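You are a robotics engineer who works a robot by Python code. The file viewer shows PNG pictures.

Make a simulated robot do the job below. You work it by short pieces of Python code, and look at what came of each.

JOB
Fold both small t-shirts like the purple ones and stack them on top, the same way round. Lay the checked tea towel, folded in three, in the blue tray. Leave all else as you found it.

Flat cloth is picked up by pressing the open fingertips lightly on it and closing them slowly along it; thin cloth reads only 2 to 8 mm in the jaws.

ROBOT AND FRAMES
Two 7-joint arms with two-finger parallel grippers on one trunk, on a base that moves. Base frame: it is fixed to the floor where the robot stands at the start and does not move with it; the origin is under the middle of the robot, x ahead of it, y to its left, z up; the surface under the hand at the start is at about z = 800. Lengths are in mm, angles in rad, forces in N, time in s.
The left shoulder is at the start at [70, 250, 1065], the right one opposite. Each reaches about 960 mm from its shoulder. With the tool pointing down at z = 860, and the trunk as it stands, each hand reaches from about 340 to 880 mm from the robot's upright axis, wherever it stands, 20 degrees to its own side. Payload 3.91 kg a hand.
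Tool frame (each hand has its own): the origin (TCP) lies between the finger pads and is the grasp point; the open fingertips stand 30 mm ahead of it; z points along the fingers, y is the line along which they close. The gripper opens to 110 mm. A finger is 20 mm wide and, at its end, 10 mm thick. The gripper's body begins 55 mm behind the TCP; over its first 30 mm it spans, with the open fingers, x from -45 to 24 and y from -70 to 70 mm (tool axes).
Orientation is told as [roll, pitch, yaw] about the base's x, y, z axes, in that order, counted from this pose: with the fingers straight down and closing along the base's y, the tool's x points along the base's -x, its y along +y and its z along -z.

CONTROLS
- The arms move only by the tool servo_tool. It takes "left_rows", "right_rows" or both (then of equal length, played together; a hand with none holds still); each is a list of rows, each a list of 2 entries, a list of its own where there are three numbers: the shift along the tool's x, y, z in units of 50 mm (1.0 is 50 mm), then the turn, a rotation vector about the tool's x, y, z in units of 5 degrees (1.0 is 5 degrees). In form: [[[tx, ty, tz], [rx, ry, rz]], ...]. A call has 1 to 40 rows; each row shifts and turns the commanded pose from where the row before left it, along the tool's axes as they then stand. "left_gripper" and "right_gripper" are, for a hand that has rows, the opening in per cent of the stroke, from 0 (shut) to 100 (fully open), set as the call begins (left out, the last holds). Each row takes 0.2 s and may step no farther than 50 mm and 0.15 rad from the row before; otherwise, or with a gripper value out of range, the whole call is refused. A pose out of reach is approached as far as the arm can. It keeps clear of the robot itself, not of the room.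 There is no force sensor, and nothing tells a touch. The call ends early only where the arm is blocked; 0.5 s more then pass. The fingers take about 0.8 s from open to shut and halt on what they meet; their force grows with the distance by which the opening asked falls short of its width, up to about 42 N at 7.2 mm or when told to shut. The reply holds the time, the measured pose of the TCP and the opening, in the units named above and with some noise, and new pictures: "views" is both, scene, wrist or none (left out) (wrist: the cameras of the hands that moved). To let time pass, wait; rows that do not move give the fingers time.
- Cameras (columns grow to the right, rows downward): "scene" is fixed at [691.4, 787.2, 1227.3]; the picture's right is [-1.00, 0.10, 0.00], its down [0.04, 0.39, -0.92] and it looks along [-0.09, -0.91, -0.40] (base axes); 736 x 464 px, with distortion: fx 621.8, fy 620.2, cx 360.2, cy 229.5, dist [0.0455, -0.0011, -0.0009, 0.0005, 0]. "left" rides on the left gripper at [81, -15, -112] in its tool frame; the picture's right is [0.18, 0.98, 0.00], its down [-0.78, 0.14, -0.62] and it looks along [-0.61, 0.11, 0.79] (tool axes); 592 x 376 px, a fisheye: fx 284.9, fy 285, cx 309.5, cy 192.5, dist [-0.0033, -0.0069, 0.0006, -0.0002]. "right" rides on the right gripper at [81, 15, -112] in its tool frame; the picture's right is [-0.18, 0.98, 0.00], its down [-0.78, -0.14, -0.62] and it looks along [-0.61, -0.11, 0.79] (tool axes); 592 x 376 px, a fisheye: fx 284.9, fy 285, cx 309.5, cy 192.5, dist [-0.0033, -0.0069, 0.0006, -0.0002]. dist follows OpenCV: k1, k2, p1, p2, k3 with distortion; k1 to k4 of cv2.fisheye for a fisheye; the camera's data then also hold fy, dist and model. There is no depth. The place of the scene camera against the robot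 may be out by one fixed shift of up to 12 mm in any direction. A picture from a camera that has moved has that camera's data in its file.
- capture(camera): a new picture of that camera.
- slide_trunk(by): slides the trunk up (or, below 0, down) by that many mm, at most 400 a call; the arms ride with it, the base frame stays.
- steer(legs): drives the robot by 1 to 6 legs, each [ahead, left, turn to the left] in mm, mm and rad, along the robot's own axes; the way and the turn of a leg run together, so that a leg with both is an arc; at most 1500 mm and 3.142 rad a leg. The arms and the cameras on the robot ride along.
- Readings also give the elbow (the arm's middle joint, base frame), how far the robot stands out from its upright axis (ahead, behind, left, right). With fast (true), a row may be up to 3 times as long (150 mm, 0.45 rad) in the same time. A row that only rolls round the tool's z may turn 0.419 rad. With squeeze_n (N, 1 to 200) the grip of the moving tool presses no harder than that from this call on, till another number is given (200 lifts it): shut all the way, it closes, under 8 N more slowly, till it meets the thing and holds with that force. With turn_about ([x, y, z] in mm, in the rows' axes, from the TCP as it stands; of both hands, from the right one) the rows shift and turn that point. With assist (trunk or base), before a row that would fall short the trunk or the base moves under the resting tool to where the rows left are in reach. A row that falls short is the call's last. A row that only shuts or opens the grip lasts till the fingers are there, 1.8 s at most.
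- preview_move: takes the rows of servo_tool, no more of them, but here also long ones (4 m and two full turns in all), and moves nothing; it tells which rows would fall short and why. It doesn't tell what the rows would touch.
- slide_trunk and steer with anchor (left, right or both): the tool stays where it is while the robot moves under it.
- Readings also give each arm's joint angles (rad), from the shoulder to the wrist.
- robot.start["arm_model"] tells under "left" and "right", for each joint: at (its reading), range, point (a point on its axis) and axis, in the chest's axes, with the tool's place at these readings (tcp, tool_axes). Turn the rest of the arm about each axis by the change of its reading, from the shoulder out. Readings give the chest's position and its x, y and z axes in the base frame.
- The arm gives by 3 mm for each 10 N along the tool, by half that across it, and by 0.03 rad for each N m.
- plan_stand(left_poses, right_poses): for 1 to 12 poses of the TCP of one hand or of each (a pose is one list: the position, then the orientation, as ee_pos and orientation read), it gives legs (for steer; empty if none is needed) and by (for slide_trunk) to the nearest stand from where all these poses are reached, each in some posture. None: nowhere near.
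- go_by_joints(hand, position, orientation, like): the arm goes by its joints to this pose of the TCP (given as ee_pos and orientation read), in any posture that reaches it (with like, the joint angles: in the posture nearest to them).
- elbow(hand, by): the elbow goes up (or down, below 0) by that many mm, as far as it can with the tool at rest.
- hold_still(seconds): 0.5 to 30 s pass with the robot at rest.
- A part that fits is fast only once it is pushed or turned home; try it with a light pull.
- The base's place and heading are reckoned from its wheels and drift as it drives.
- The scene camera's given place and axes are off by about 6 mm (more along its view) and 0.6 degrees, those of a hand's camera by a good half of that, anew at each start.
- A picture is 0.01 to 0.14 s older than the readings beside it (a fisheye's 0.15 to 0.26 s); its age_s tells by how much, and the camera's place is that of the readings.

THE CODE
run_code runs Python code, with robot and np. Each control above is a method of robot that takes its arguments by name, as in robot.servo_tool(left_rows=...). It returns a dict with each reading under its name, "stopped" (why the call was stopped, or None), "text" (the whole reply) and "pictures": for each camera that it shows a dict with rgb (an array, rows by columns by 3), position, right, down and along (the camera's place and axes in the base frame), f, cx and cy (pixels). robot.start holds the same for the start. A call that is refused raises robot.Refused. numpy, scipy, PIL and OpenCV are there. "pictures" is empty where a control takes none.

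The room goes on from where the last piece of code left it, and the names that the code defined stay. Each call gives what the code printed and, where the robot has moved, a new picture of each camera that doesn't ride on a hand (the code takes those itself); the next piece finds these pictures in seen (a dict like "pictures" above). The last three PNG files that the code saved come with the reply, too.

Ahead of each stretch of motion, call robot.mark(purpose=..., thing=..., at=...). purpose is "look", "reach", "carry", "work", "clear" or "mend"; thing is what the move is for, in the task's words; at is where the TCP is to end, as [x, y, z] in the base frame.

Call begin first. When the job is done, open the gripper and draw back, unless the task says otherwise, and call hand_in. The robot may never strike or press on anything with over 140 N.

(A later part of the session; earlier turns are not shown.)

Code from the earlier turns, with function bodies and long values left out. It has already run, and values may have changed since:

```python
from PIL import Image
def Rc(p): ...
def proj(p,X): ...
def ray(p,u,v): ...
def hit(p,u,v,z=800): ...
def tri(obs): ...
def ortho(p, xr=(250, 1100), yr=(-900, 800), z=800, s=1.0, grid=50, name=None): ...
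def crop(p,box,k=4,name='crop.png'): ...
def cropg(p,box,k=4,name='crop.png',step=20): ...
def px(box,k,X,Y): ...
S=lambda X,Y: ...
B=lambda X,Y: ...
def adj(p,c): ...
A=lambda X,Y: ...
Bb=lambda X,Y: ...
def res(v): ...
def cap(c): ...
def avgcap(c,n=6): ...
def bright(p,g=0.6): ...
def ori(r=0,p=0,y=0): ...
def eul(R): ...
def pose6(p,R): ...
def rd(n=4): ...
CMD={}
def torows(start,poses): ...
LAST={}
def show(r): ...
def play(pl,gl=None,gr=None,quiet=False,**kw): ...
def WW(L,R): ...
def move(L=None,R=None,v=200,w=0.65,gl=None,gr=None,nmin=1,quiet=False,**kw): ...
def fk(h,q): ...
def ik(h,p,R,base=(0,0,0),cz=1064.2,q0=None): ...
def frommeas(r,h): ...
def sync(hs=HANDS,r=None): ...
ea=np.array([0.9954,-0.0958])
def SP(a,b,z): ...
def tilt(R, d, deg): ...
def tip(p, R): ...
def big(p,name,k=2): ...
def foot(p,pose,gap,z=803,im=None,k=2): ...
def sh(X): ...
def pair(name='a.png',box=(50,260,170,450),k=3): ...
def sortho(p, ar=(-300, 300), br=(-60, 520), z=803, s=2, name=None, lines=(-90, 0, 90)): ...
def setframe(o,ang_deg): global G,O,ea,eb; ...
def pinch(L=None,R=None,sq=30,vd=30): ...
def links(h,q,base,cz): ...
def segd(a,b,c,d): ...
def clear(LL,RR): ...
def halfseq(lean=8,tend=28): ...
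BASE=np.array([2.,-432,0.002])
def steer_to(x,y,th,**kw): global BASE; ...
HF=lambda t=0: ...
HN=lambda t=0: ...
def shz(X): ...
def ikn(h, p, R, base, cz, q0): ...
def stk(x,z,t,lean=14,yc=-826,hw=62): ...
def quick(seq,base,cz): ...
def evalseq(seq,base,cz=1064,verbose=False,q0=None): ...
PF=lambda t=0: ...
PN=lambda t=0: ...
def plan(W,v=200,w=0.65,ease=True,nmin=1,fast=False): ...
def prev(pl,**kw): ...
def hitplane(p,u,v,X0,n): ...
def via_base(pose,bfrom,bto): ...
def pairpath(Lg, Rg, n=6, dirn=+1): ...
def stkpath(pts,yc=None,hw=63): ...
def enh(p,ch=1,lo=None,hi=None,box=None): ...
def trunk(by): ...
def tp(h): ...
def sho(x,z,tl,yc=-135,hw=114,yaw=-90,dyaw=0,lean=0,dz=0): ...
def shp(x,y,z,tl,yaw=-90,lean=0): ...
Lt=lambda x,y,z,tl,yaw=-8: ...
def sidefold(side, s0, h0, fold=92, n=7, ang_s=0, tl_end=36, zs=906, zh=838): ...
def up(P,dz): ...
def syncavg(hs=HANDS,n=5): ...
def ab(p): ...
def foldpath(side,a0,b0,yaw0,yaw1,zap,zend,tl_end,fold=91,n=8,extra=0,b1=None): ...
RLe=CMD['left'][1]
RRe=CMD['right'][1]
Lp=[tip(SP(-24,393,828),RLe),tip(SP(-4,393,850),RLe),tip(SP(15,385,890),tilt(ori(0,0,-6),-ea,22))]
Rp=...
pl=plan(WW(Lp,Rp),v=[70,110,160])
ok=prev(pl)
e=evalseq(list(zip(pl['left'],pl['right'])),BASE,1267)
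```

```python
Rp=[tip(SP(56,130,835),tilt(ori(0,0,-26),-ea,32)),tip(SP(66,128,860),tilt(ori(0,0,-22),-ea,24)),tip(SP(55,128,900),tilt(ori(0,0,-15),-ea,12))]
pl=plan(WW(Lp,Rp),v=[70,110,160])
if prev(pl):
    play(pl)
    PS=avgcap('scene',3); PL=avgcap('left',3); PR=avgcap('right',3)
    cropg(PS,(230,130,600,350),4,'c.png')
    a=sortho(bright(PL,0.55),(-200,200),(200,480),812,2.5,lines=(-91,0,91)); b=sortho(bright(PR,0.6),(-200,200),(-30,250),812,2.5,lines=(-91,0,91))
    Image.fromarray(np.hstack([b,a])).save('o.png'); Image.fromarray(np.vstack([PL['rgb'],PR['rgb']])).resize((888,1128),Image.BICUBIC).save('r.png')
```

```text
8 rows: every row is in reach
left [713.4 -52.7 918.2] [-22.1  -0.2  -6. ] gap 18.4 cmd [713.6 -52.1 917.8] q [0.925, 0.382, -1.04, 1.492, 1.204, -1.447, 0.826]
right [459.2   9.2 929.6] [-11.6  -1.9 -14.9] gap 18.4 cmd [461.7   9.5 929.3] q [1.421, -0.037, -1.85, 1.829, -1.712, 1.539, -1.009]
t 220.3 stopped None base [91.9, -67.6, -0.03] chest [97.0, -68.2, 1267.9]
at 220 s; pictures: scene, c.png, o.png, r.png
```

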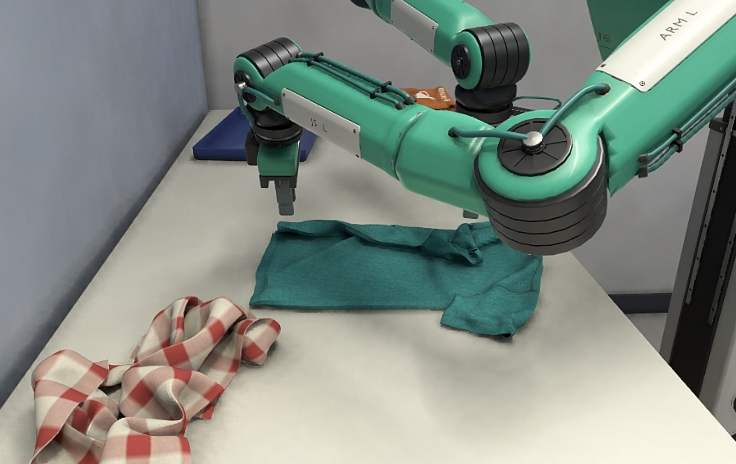

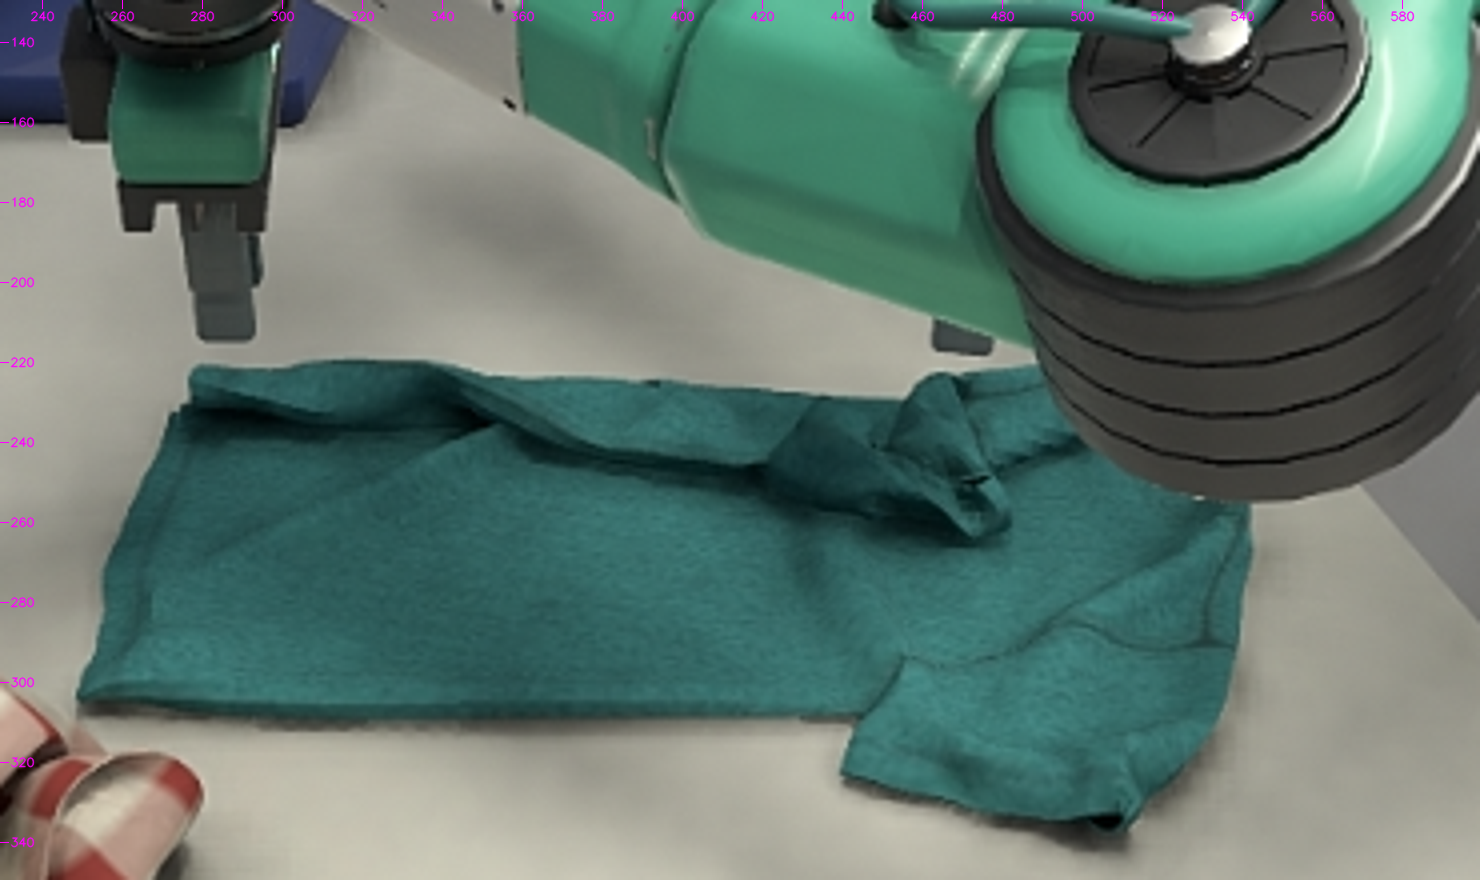

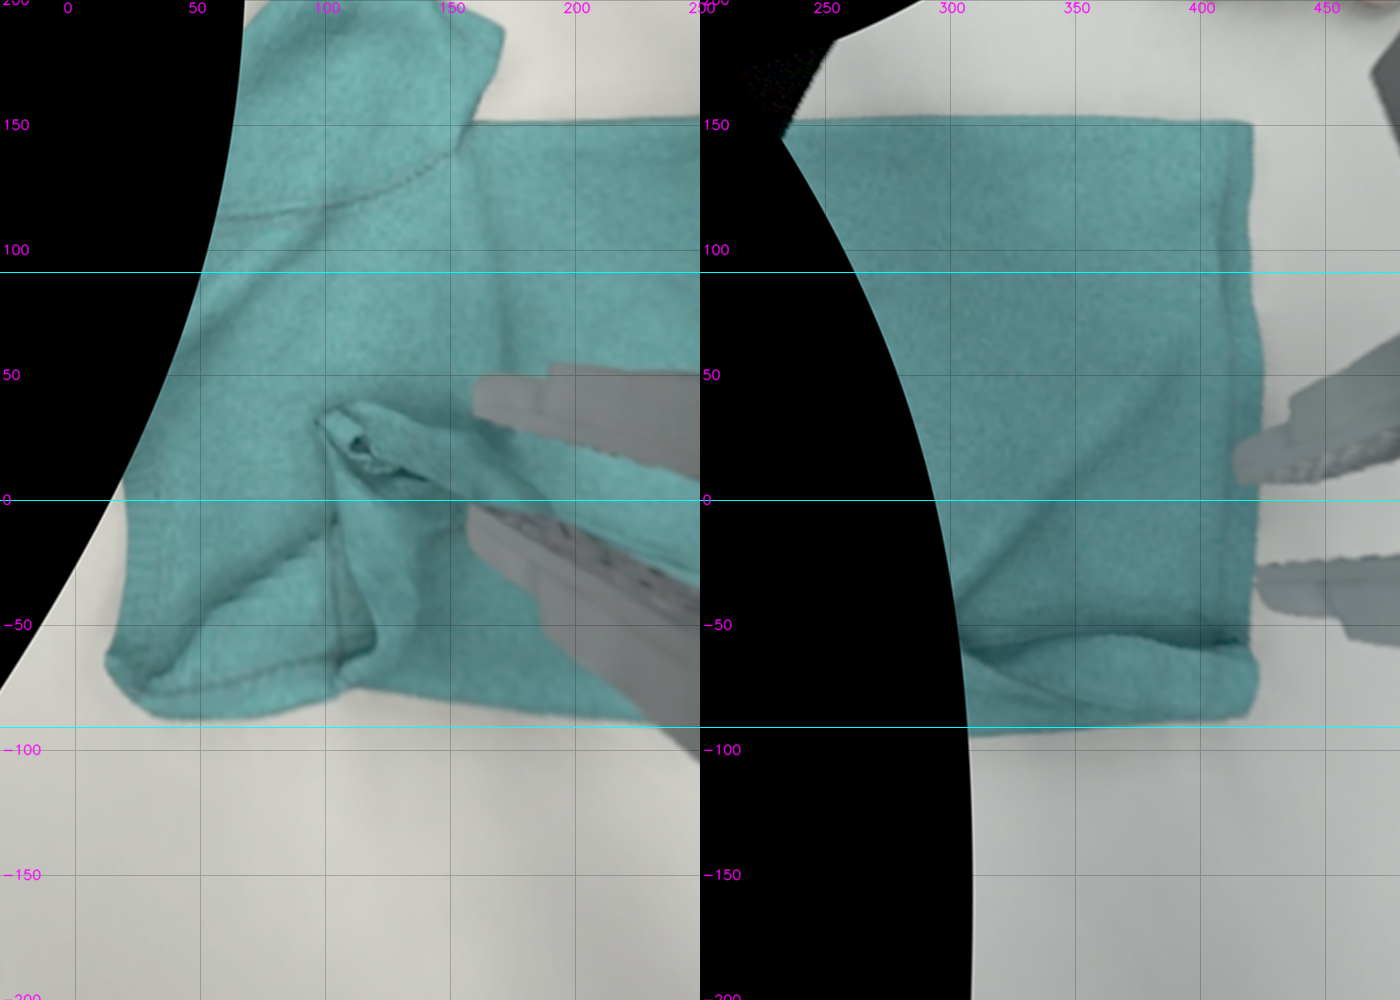

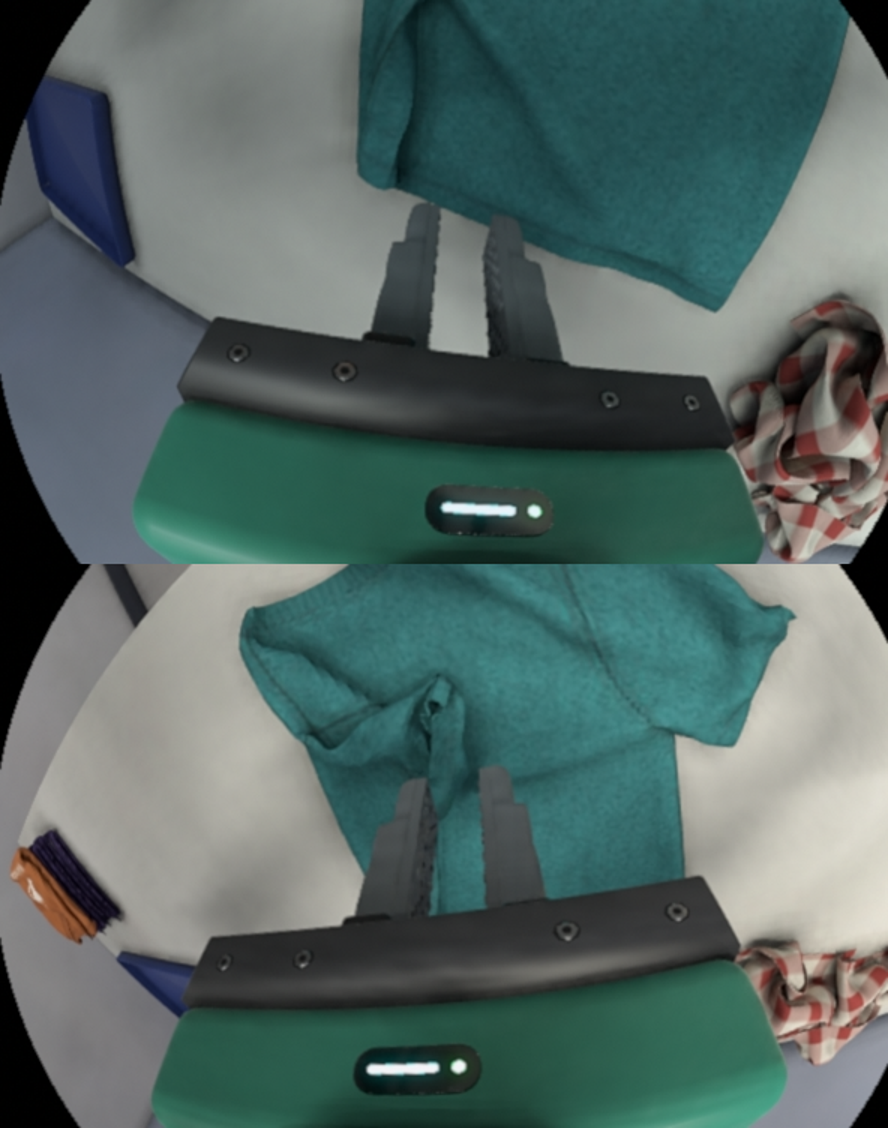

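```python
PS=avgcap('scene',8); PR=avgcap('right',8); PL=avgcap('left',8)
cropg(enh(PS,lo=10,hi=140),(400,205,510,275),12,'c.png',10); cropg(enh(PR,lo=30,hi=170),(150,10,350,190),7,'r.png',10); cropg(enh(PL,lo=10,hi=140),(220,0,340,140),8,'l.png',10)
```

```text
at 220 s; pictures: c.png, r.png, l.png
```

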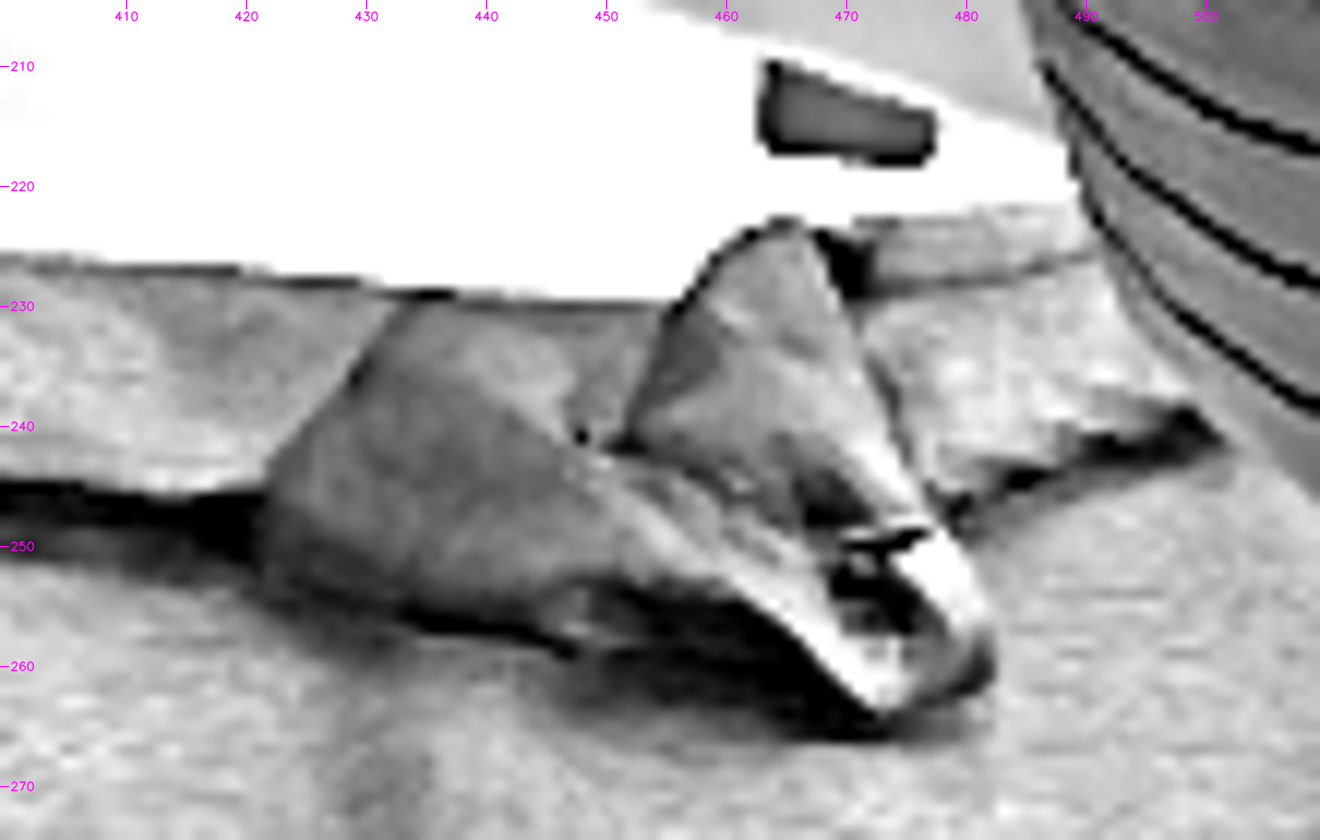

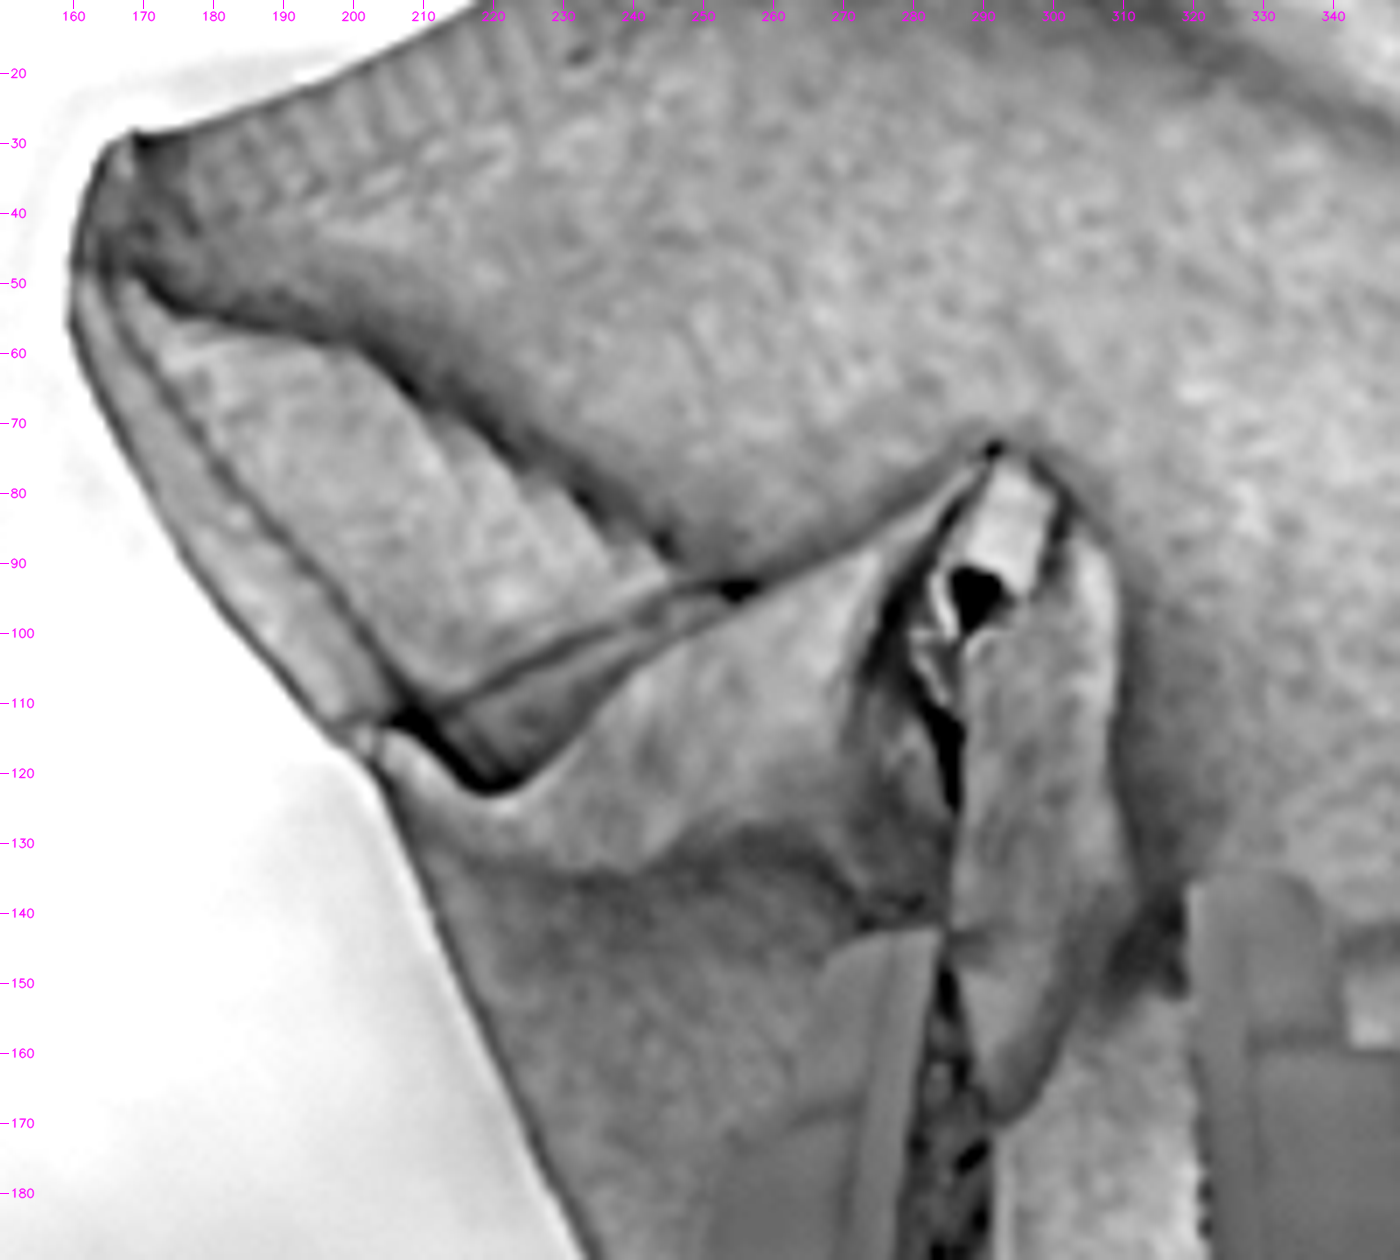

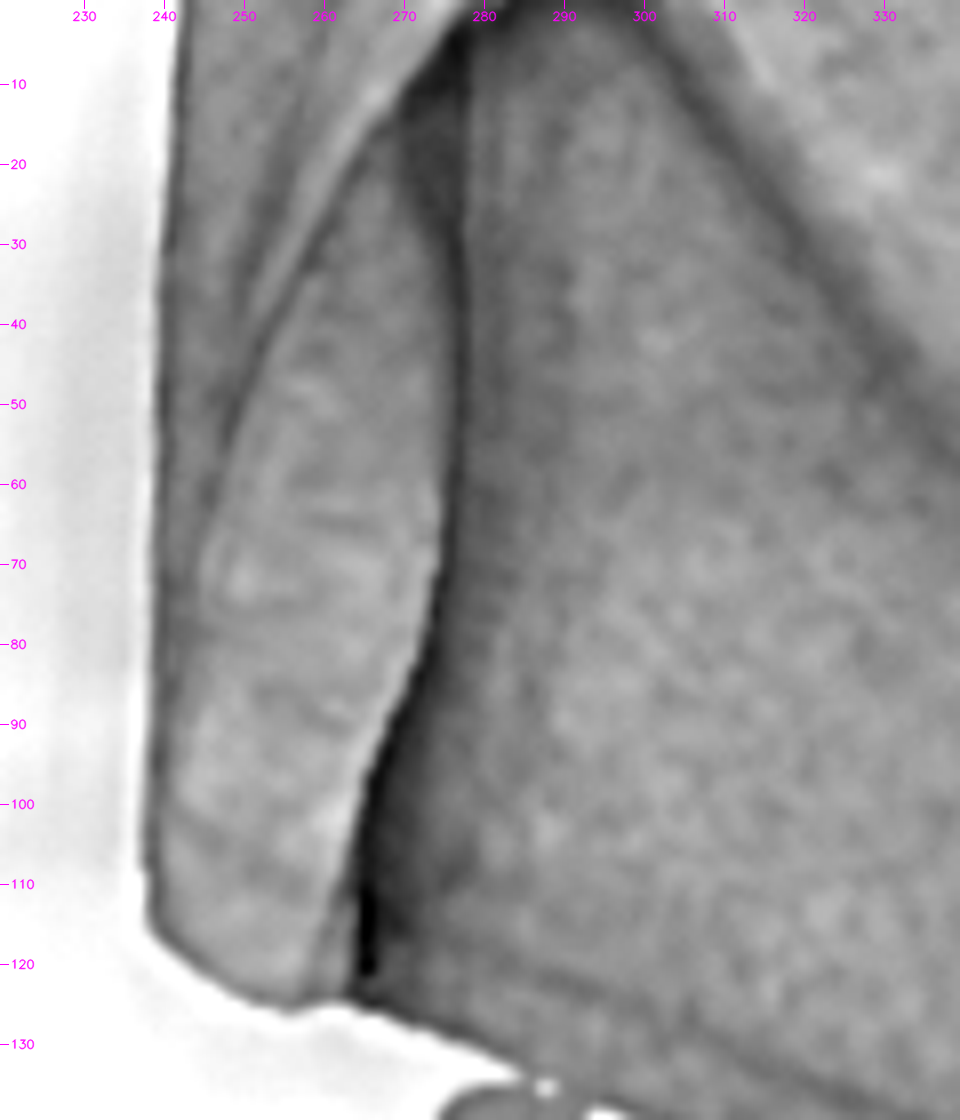

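```python
def abz(X): return np.r_[ab(X),X[2]].round()
for uv,a in (((280,221),-82),((300,222),-84),((330,219.5),-82),((355,223),-88),((380,224),-88),((280,231),-58),((310,235),-55),((464,222.5),-50),((485,222),-80)):
    print(uv,abz(hitplane(PS,uv[0],uv[1],SP(a,0,800),np.r_[ea,0])))
for s_,r_ in (((464,223),(220,124)),((478,250),(293,80)),((474,263),(303,85)),((472,229),(208,111)),((422,250),(296,168))):
    X,e=tri([(PS,*s_),(PR,*r_)]); print(s_,abz(X),np.round(e,1))
for s_,l_ in (((279,222),(240,114)),((278,231),(262,124)),((333,220),(246,55))):
    X,e=tri([(PS,*s_),(PL,*l_)]); print(s_,abz(X),np.round(e,1))
```

```text
(280, 221) [-82. 415. 823.]
(300, 222) [-84. 382. 821.]
(330, 219.5) [-82. 332. 826.]
(355, 223) [-88. 291. 817.]
(380, 224) [-88. 249. 816.]
(280, 231) [-58. 412. 816.]
(310, 235) [-55. 363. 810.]
(464, 222.5) [-50. 116. 835.]
(485, 222) [-80.  77. 823.]
(464, 223) [-41. 116. 836.] [2.6 2.6]
(478, 250) [ 33. 103. 824.] [4.1 4.1]
(474, 263) [ 34. 111. 805.] [0.5 0.5]
(472, 229) [-56. 102. 821.] [0.1 0.1]
(422, 250) [  0. 187. 812.] [1.8 1.8]
(279, 222) [-80. 414. 821.] [2.6 2.6]
(278, 231) [-57. 416. 817.] [0.6 0.6]
(333, 220) [-65. 338. 836.] [12.6 12.6]
at 220 s; pictures: none, as the robot has not moved
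```

```python
G96=ori(0,0,-96)
Lp=[tip(SP(-70,383,875),ori(0,0,-55)),tip(SP(-114,383,842),ori(0,0,-90)),tip(SP(-114,383,816.5),G96)]
Rp=[tip(SP(42,115,890),ori(0,0,-58)),tip(SP(32,106,868),ori(0,0,-90)),tip(SP(30,105,852),G96)]
pl=plan(WW(Lp,Rp),v=[200,150,70],w=0.72)
ok=prev(pl); e=evalseq(list(zip(pl['left'],pl['right'])),BASE,1267); print(e)
if ok and e[0]>10:
    robot.mark(purpose='mend',thing='teal t-shirt (right side fold)',at=[float(v) for v in Rp[-1][0]])
    play(pl,gl=40,gr=30)
    PS=avgcap('scene',3); PL=avgcap('left',3); PR=avgcap('right',3)
    cropg(PS,(230,130,600,350),4,'c.png')
    im=foot(bright(PR,0.6),tip(SP(30,105,809),G96),30,z=809,k=3); Image.fromarray(im[:800,500:1400]).save('r.png'); big(bright(PL),'l.png',2)
```

```text
14 rows: every row is in reach
(56, 0.0, -384)
left [ 696.  -192.7  846.2] [ -0.1  -0.2 -95.7] gap 40.5 cmd [ 697.  -191.4  846.5] q [1.107, -0.024, -1.468, 1.098, 1.105, -1.454, -0.513]
right [435.2 -17.8 882.6] [ -0.1   0.  -95.8] gap 30.3 cmd [435.6 -19.1 882. ] q [1.196, 0.15, -1.798, 1.988, -2.028, 1.477, 0.4]
t 224.3 stopped None base [91.9, -67.6, -0.03] chest [98.2, -70.2, 1265.9]
at 224 s; pictures: scene, c.png, r.png, l.png
```

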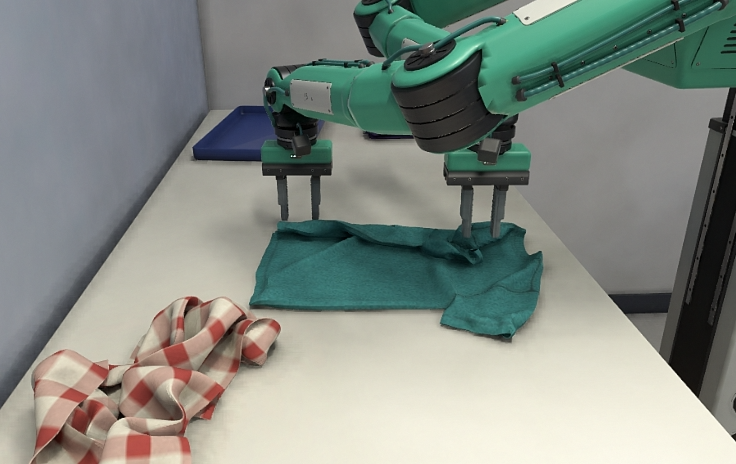

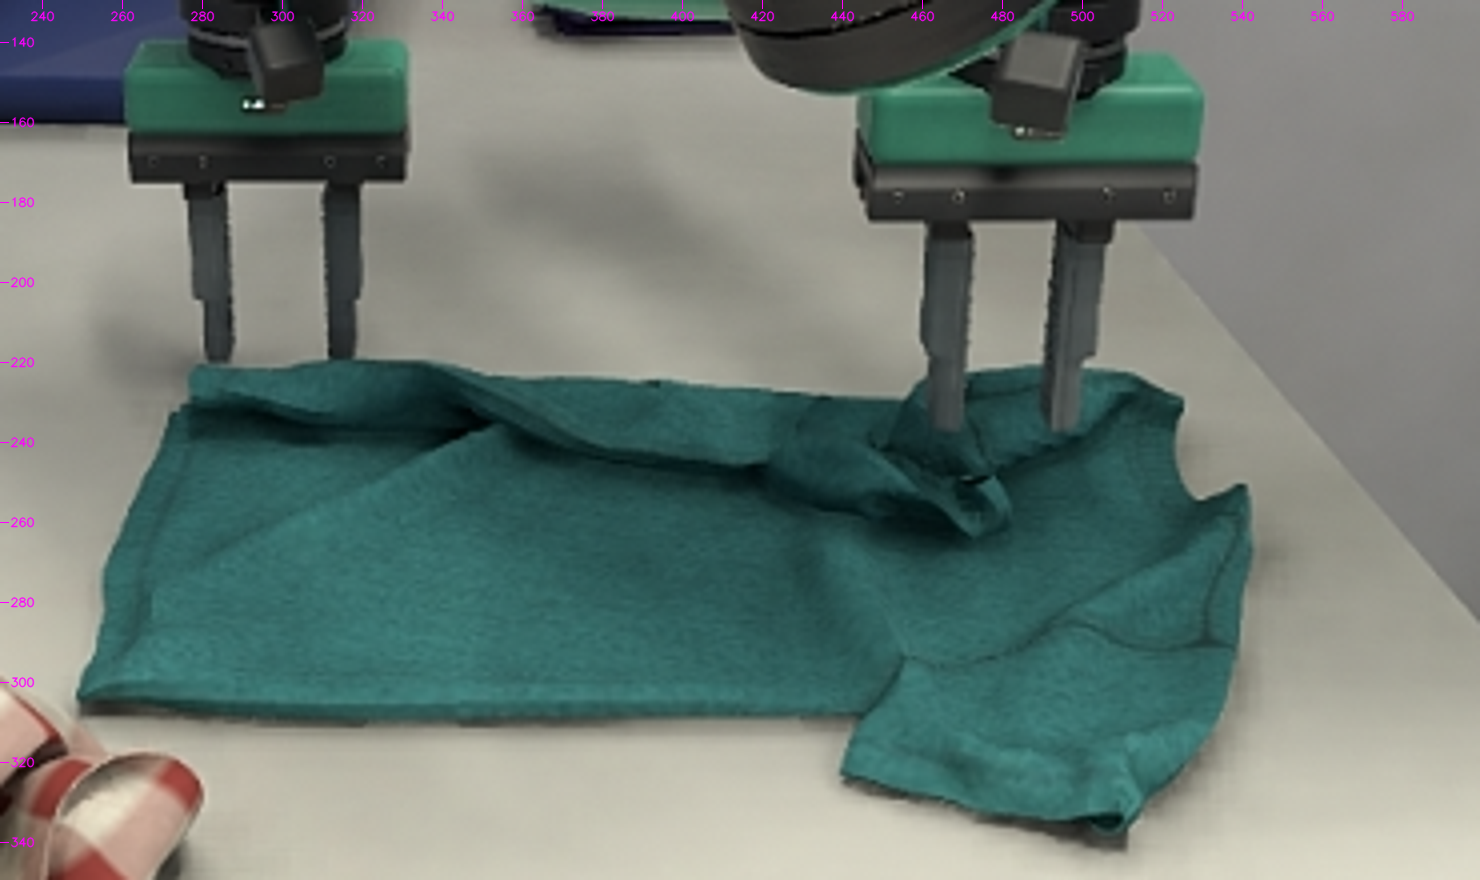

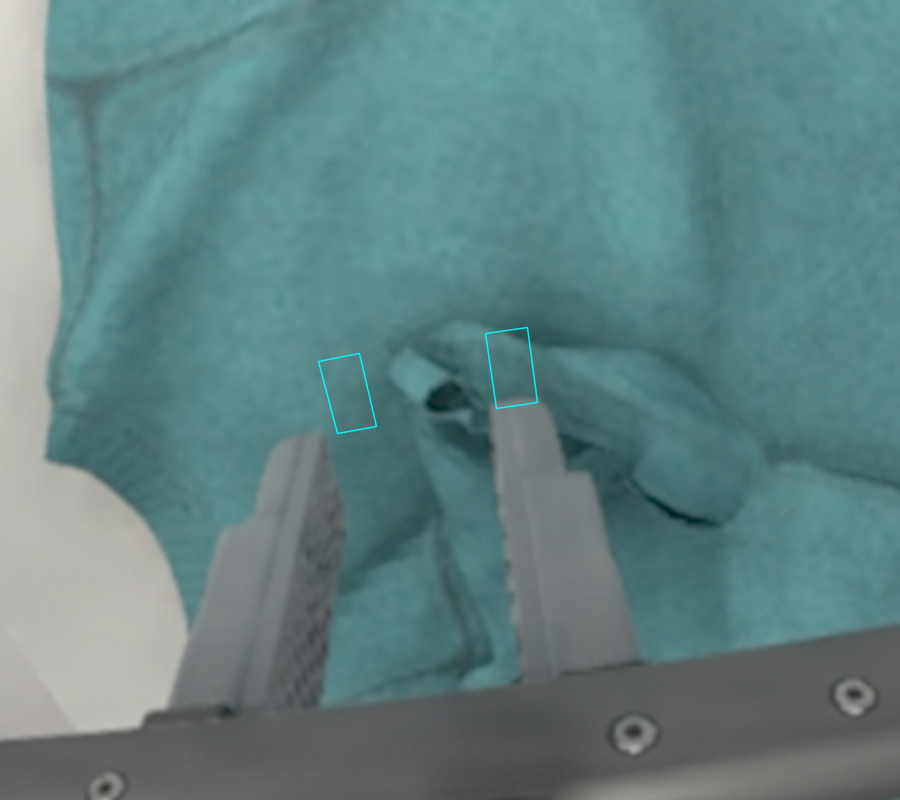

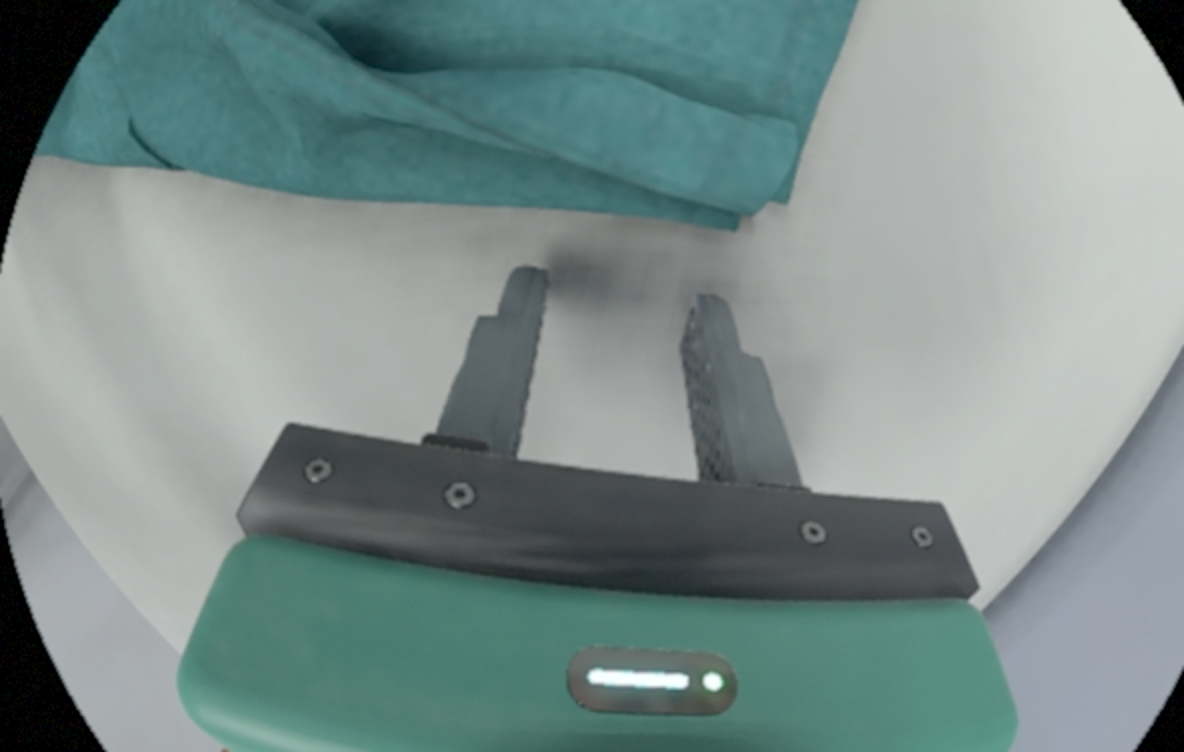

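```python
robot.mark(purpose='mend',thing='teal t-shirt (right side fold)',at=[float(v) for v in SP(-15,383,846)])
Lp=[tip(SP(-80,383,816),G96),tip(SP(-45,383,815),G96),tip(SP(-14,383,815),G96)]
Rp=[tip(SP(28,102,835),G96),tip(SP(27,102,818),G96),tip(SP(27,102,809),G96)]
move(L=Lp,R=Rp,v=65,quiet=True)
move(L=[tip(SP(-4,383,845),G96)],R=[(None,None)],gr=0,v=60,nmin=3,squeeze_n=30)
PS=avgcap('scene',3); PL=avgcap('left',3); PR=avgcap('right',3)
cropg(PS,(230,130,600,350),4,'c.png'); big(bright(PR),'r.png',2); big(bright(PL),'l.png',2)
```

```text
left [707.2 -82.1 873.9] [ -0.1  -0.2 -95.7] gap 40.5 cmd [708.5 -82.  875. ] q [1.129, 0.244, -1.438, 1.354, 1.148, -1.494, -0.541]
right [432.  -20.3 838.2] [  0.1  -0.1 -96.1] gap 2.4 cmd [432.3 -21.8 839. ] q [1.138, 0.15, -1.857, 1.936, -2.108, 1.426, 0.393]
t 227.9 stopped None base [91.9, -67.6, -0.03] chest [98.2, -69.8, 1265.4]
at 228 s; pictures: scene, c.png, r.png, l.png
```

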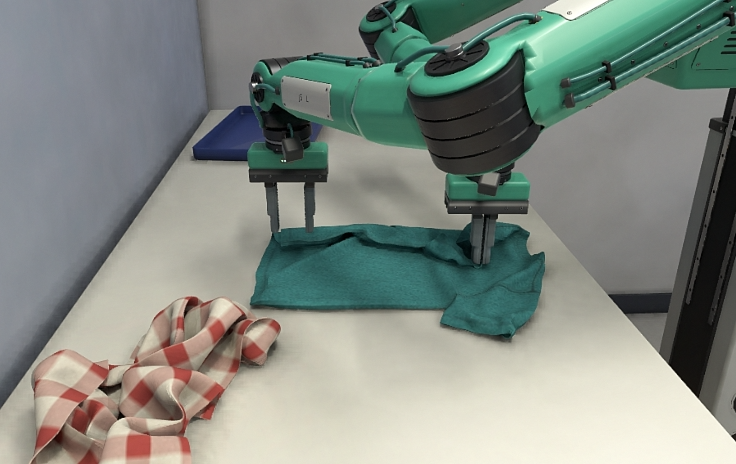

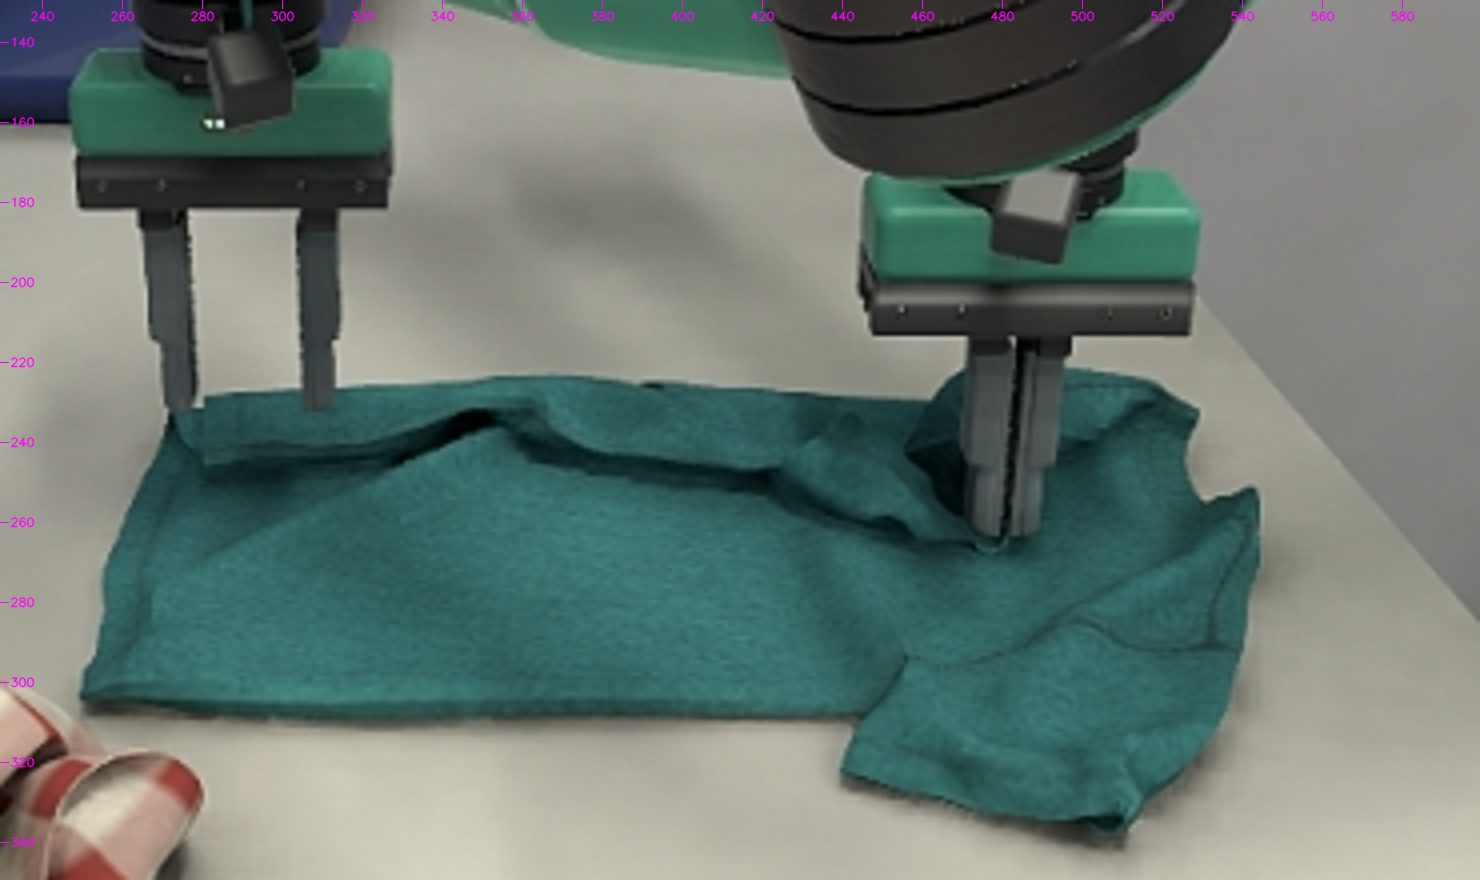

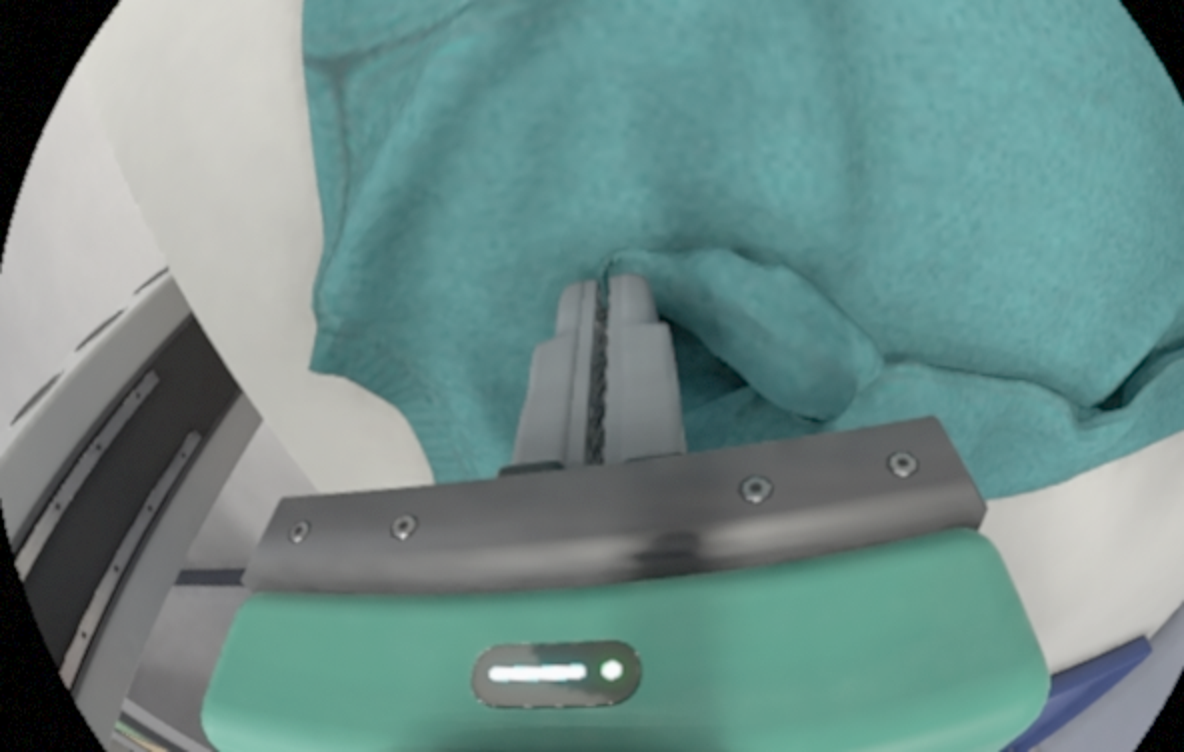

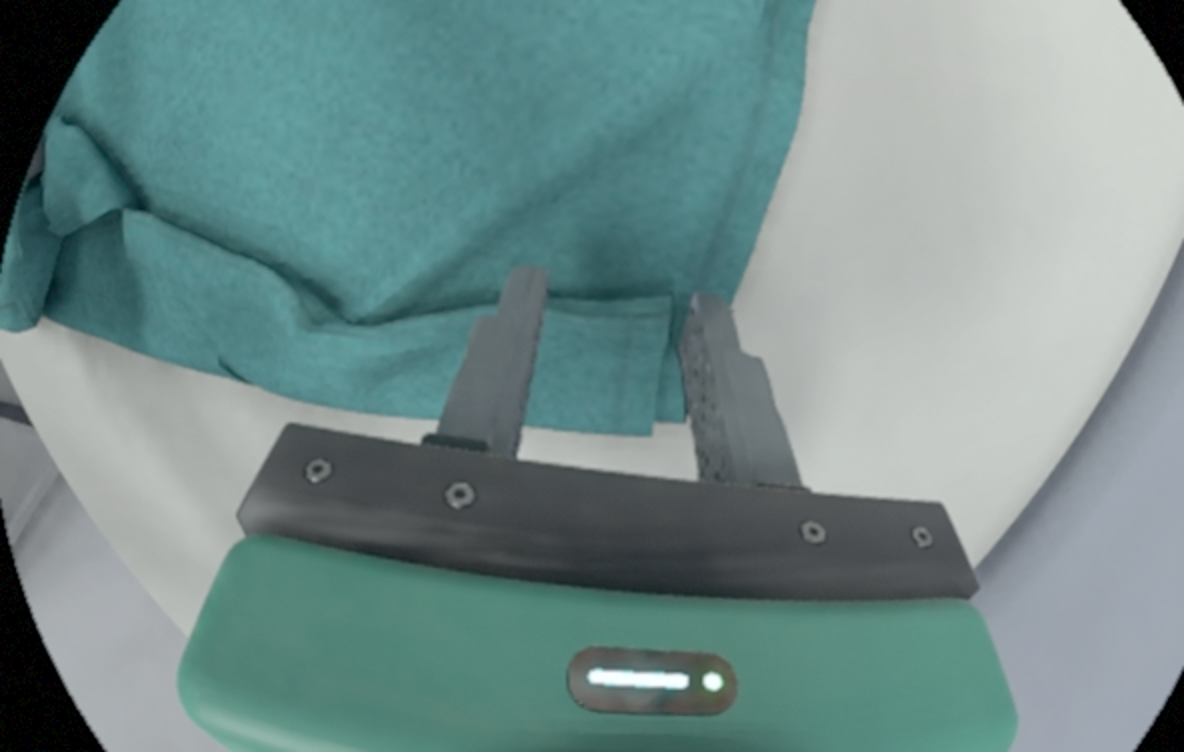

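```python
Rp=[tip(SP(28,96,850),G96),tip(SP(38,86,886),G96),tip(SP(60,88,866),G96),tip(SP(72,96,828),G96)]
Lp=[tip(SP(4,383,870),G96),tip(SP(20,383,895),ori(0,0,-88)),tip(SP(35,383,905),ori(0,0,-80)),tip(SP(50,383,910),ori(0,0,-70))]
pl=plan(WW(Lp,Rp),v=110)
ok=prev(pl); e=evalseq(list(zip(pl['left'],pl['right'])),BASE,1267); print(e)
if ok and e[0]>10:
    robot.mark(purpose='mend',thing='teal t-shirt sleeve',at=[float(v) for v in Rp[-1][0]])
    play(pl)
    PS=avgcap('scene',3); PL=avgcap('left',3); PR=avgcap('right',3)
    cropg(PS,(230,130,600,350),4,'c.png'); big(bright(PR),'r.png',2); big(bright(PL),'l.png',2)
```

```text
8 rows: every row is in reach
(116, 0.0, -382)
left [713.9 -29.8 941. ] [  0.1  -0.2 -69.9] gap 40.5 cmd [714.1 -28.3 940. ] q [1.173, 0.37, -1.342, 1.497, 1.19, -1.613, -0.112]
right [429.3  25.9 857.8] [  0.1  -0.2 -96.1] gap 2.6 cmd [431.   23.6 858. ] q [1.147, 0.038, -1.819, 1.868, -2.061, 1.466, 0.414]
t 230.5 stopped None base [91.9, -67.6, -0.03] chest [98.3, -68.1, 1266.5]
at 231 s; pictures: scene, c.png, r.png, l.png
```

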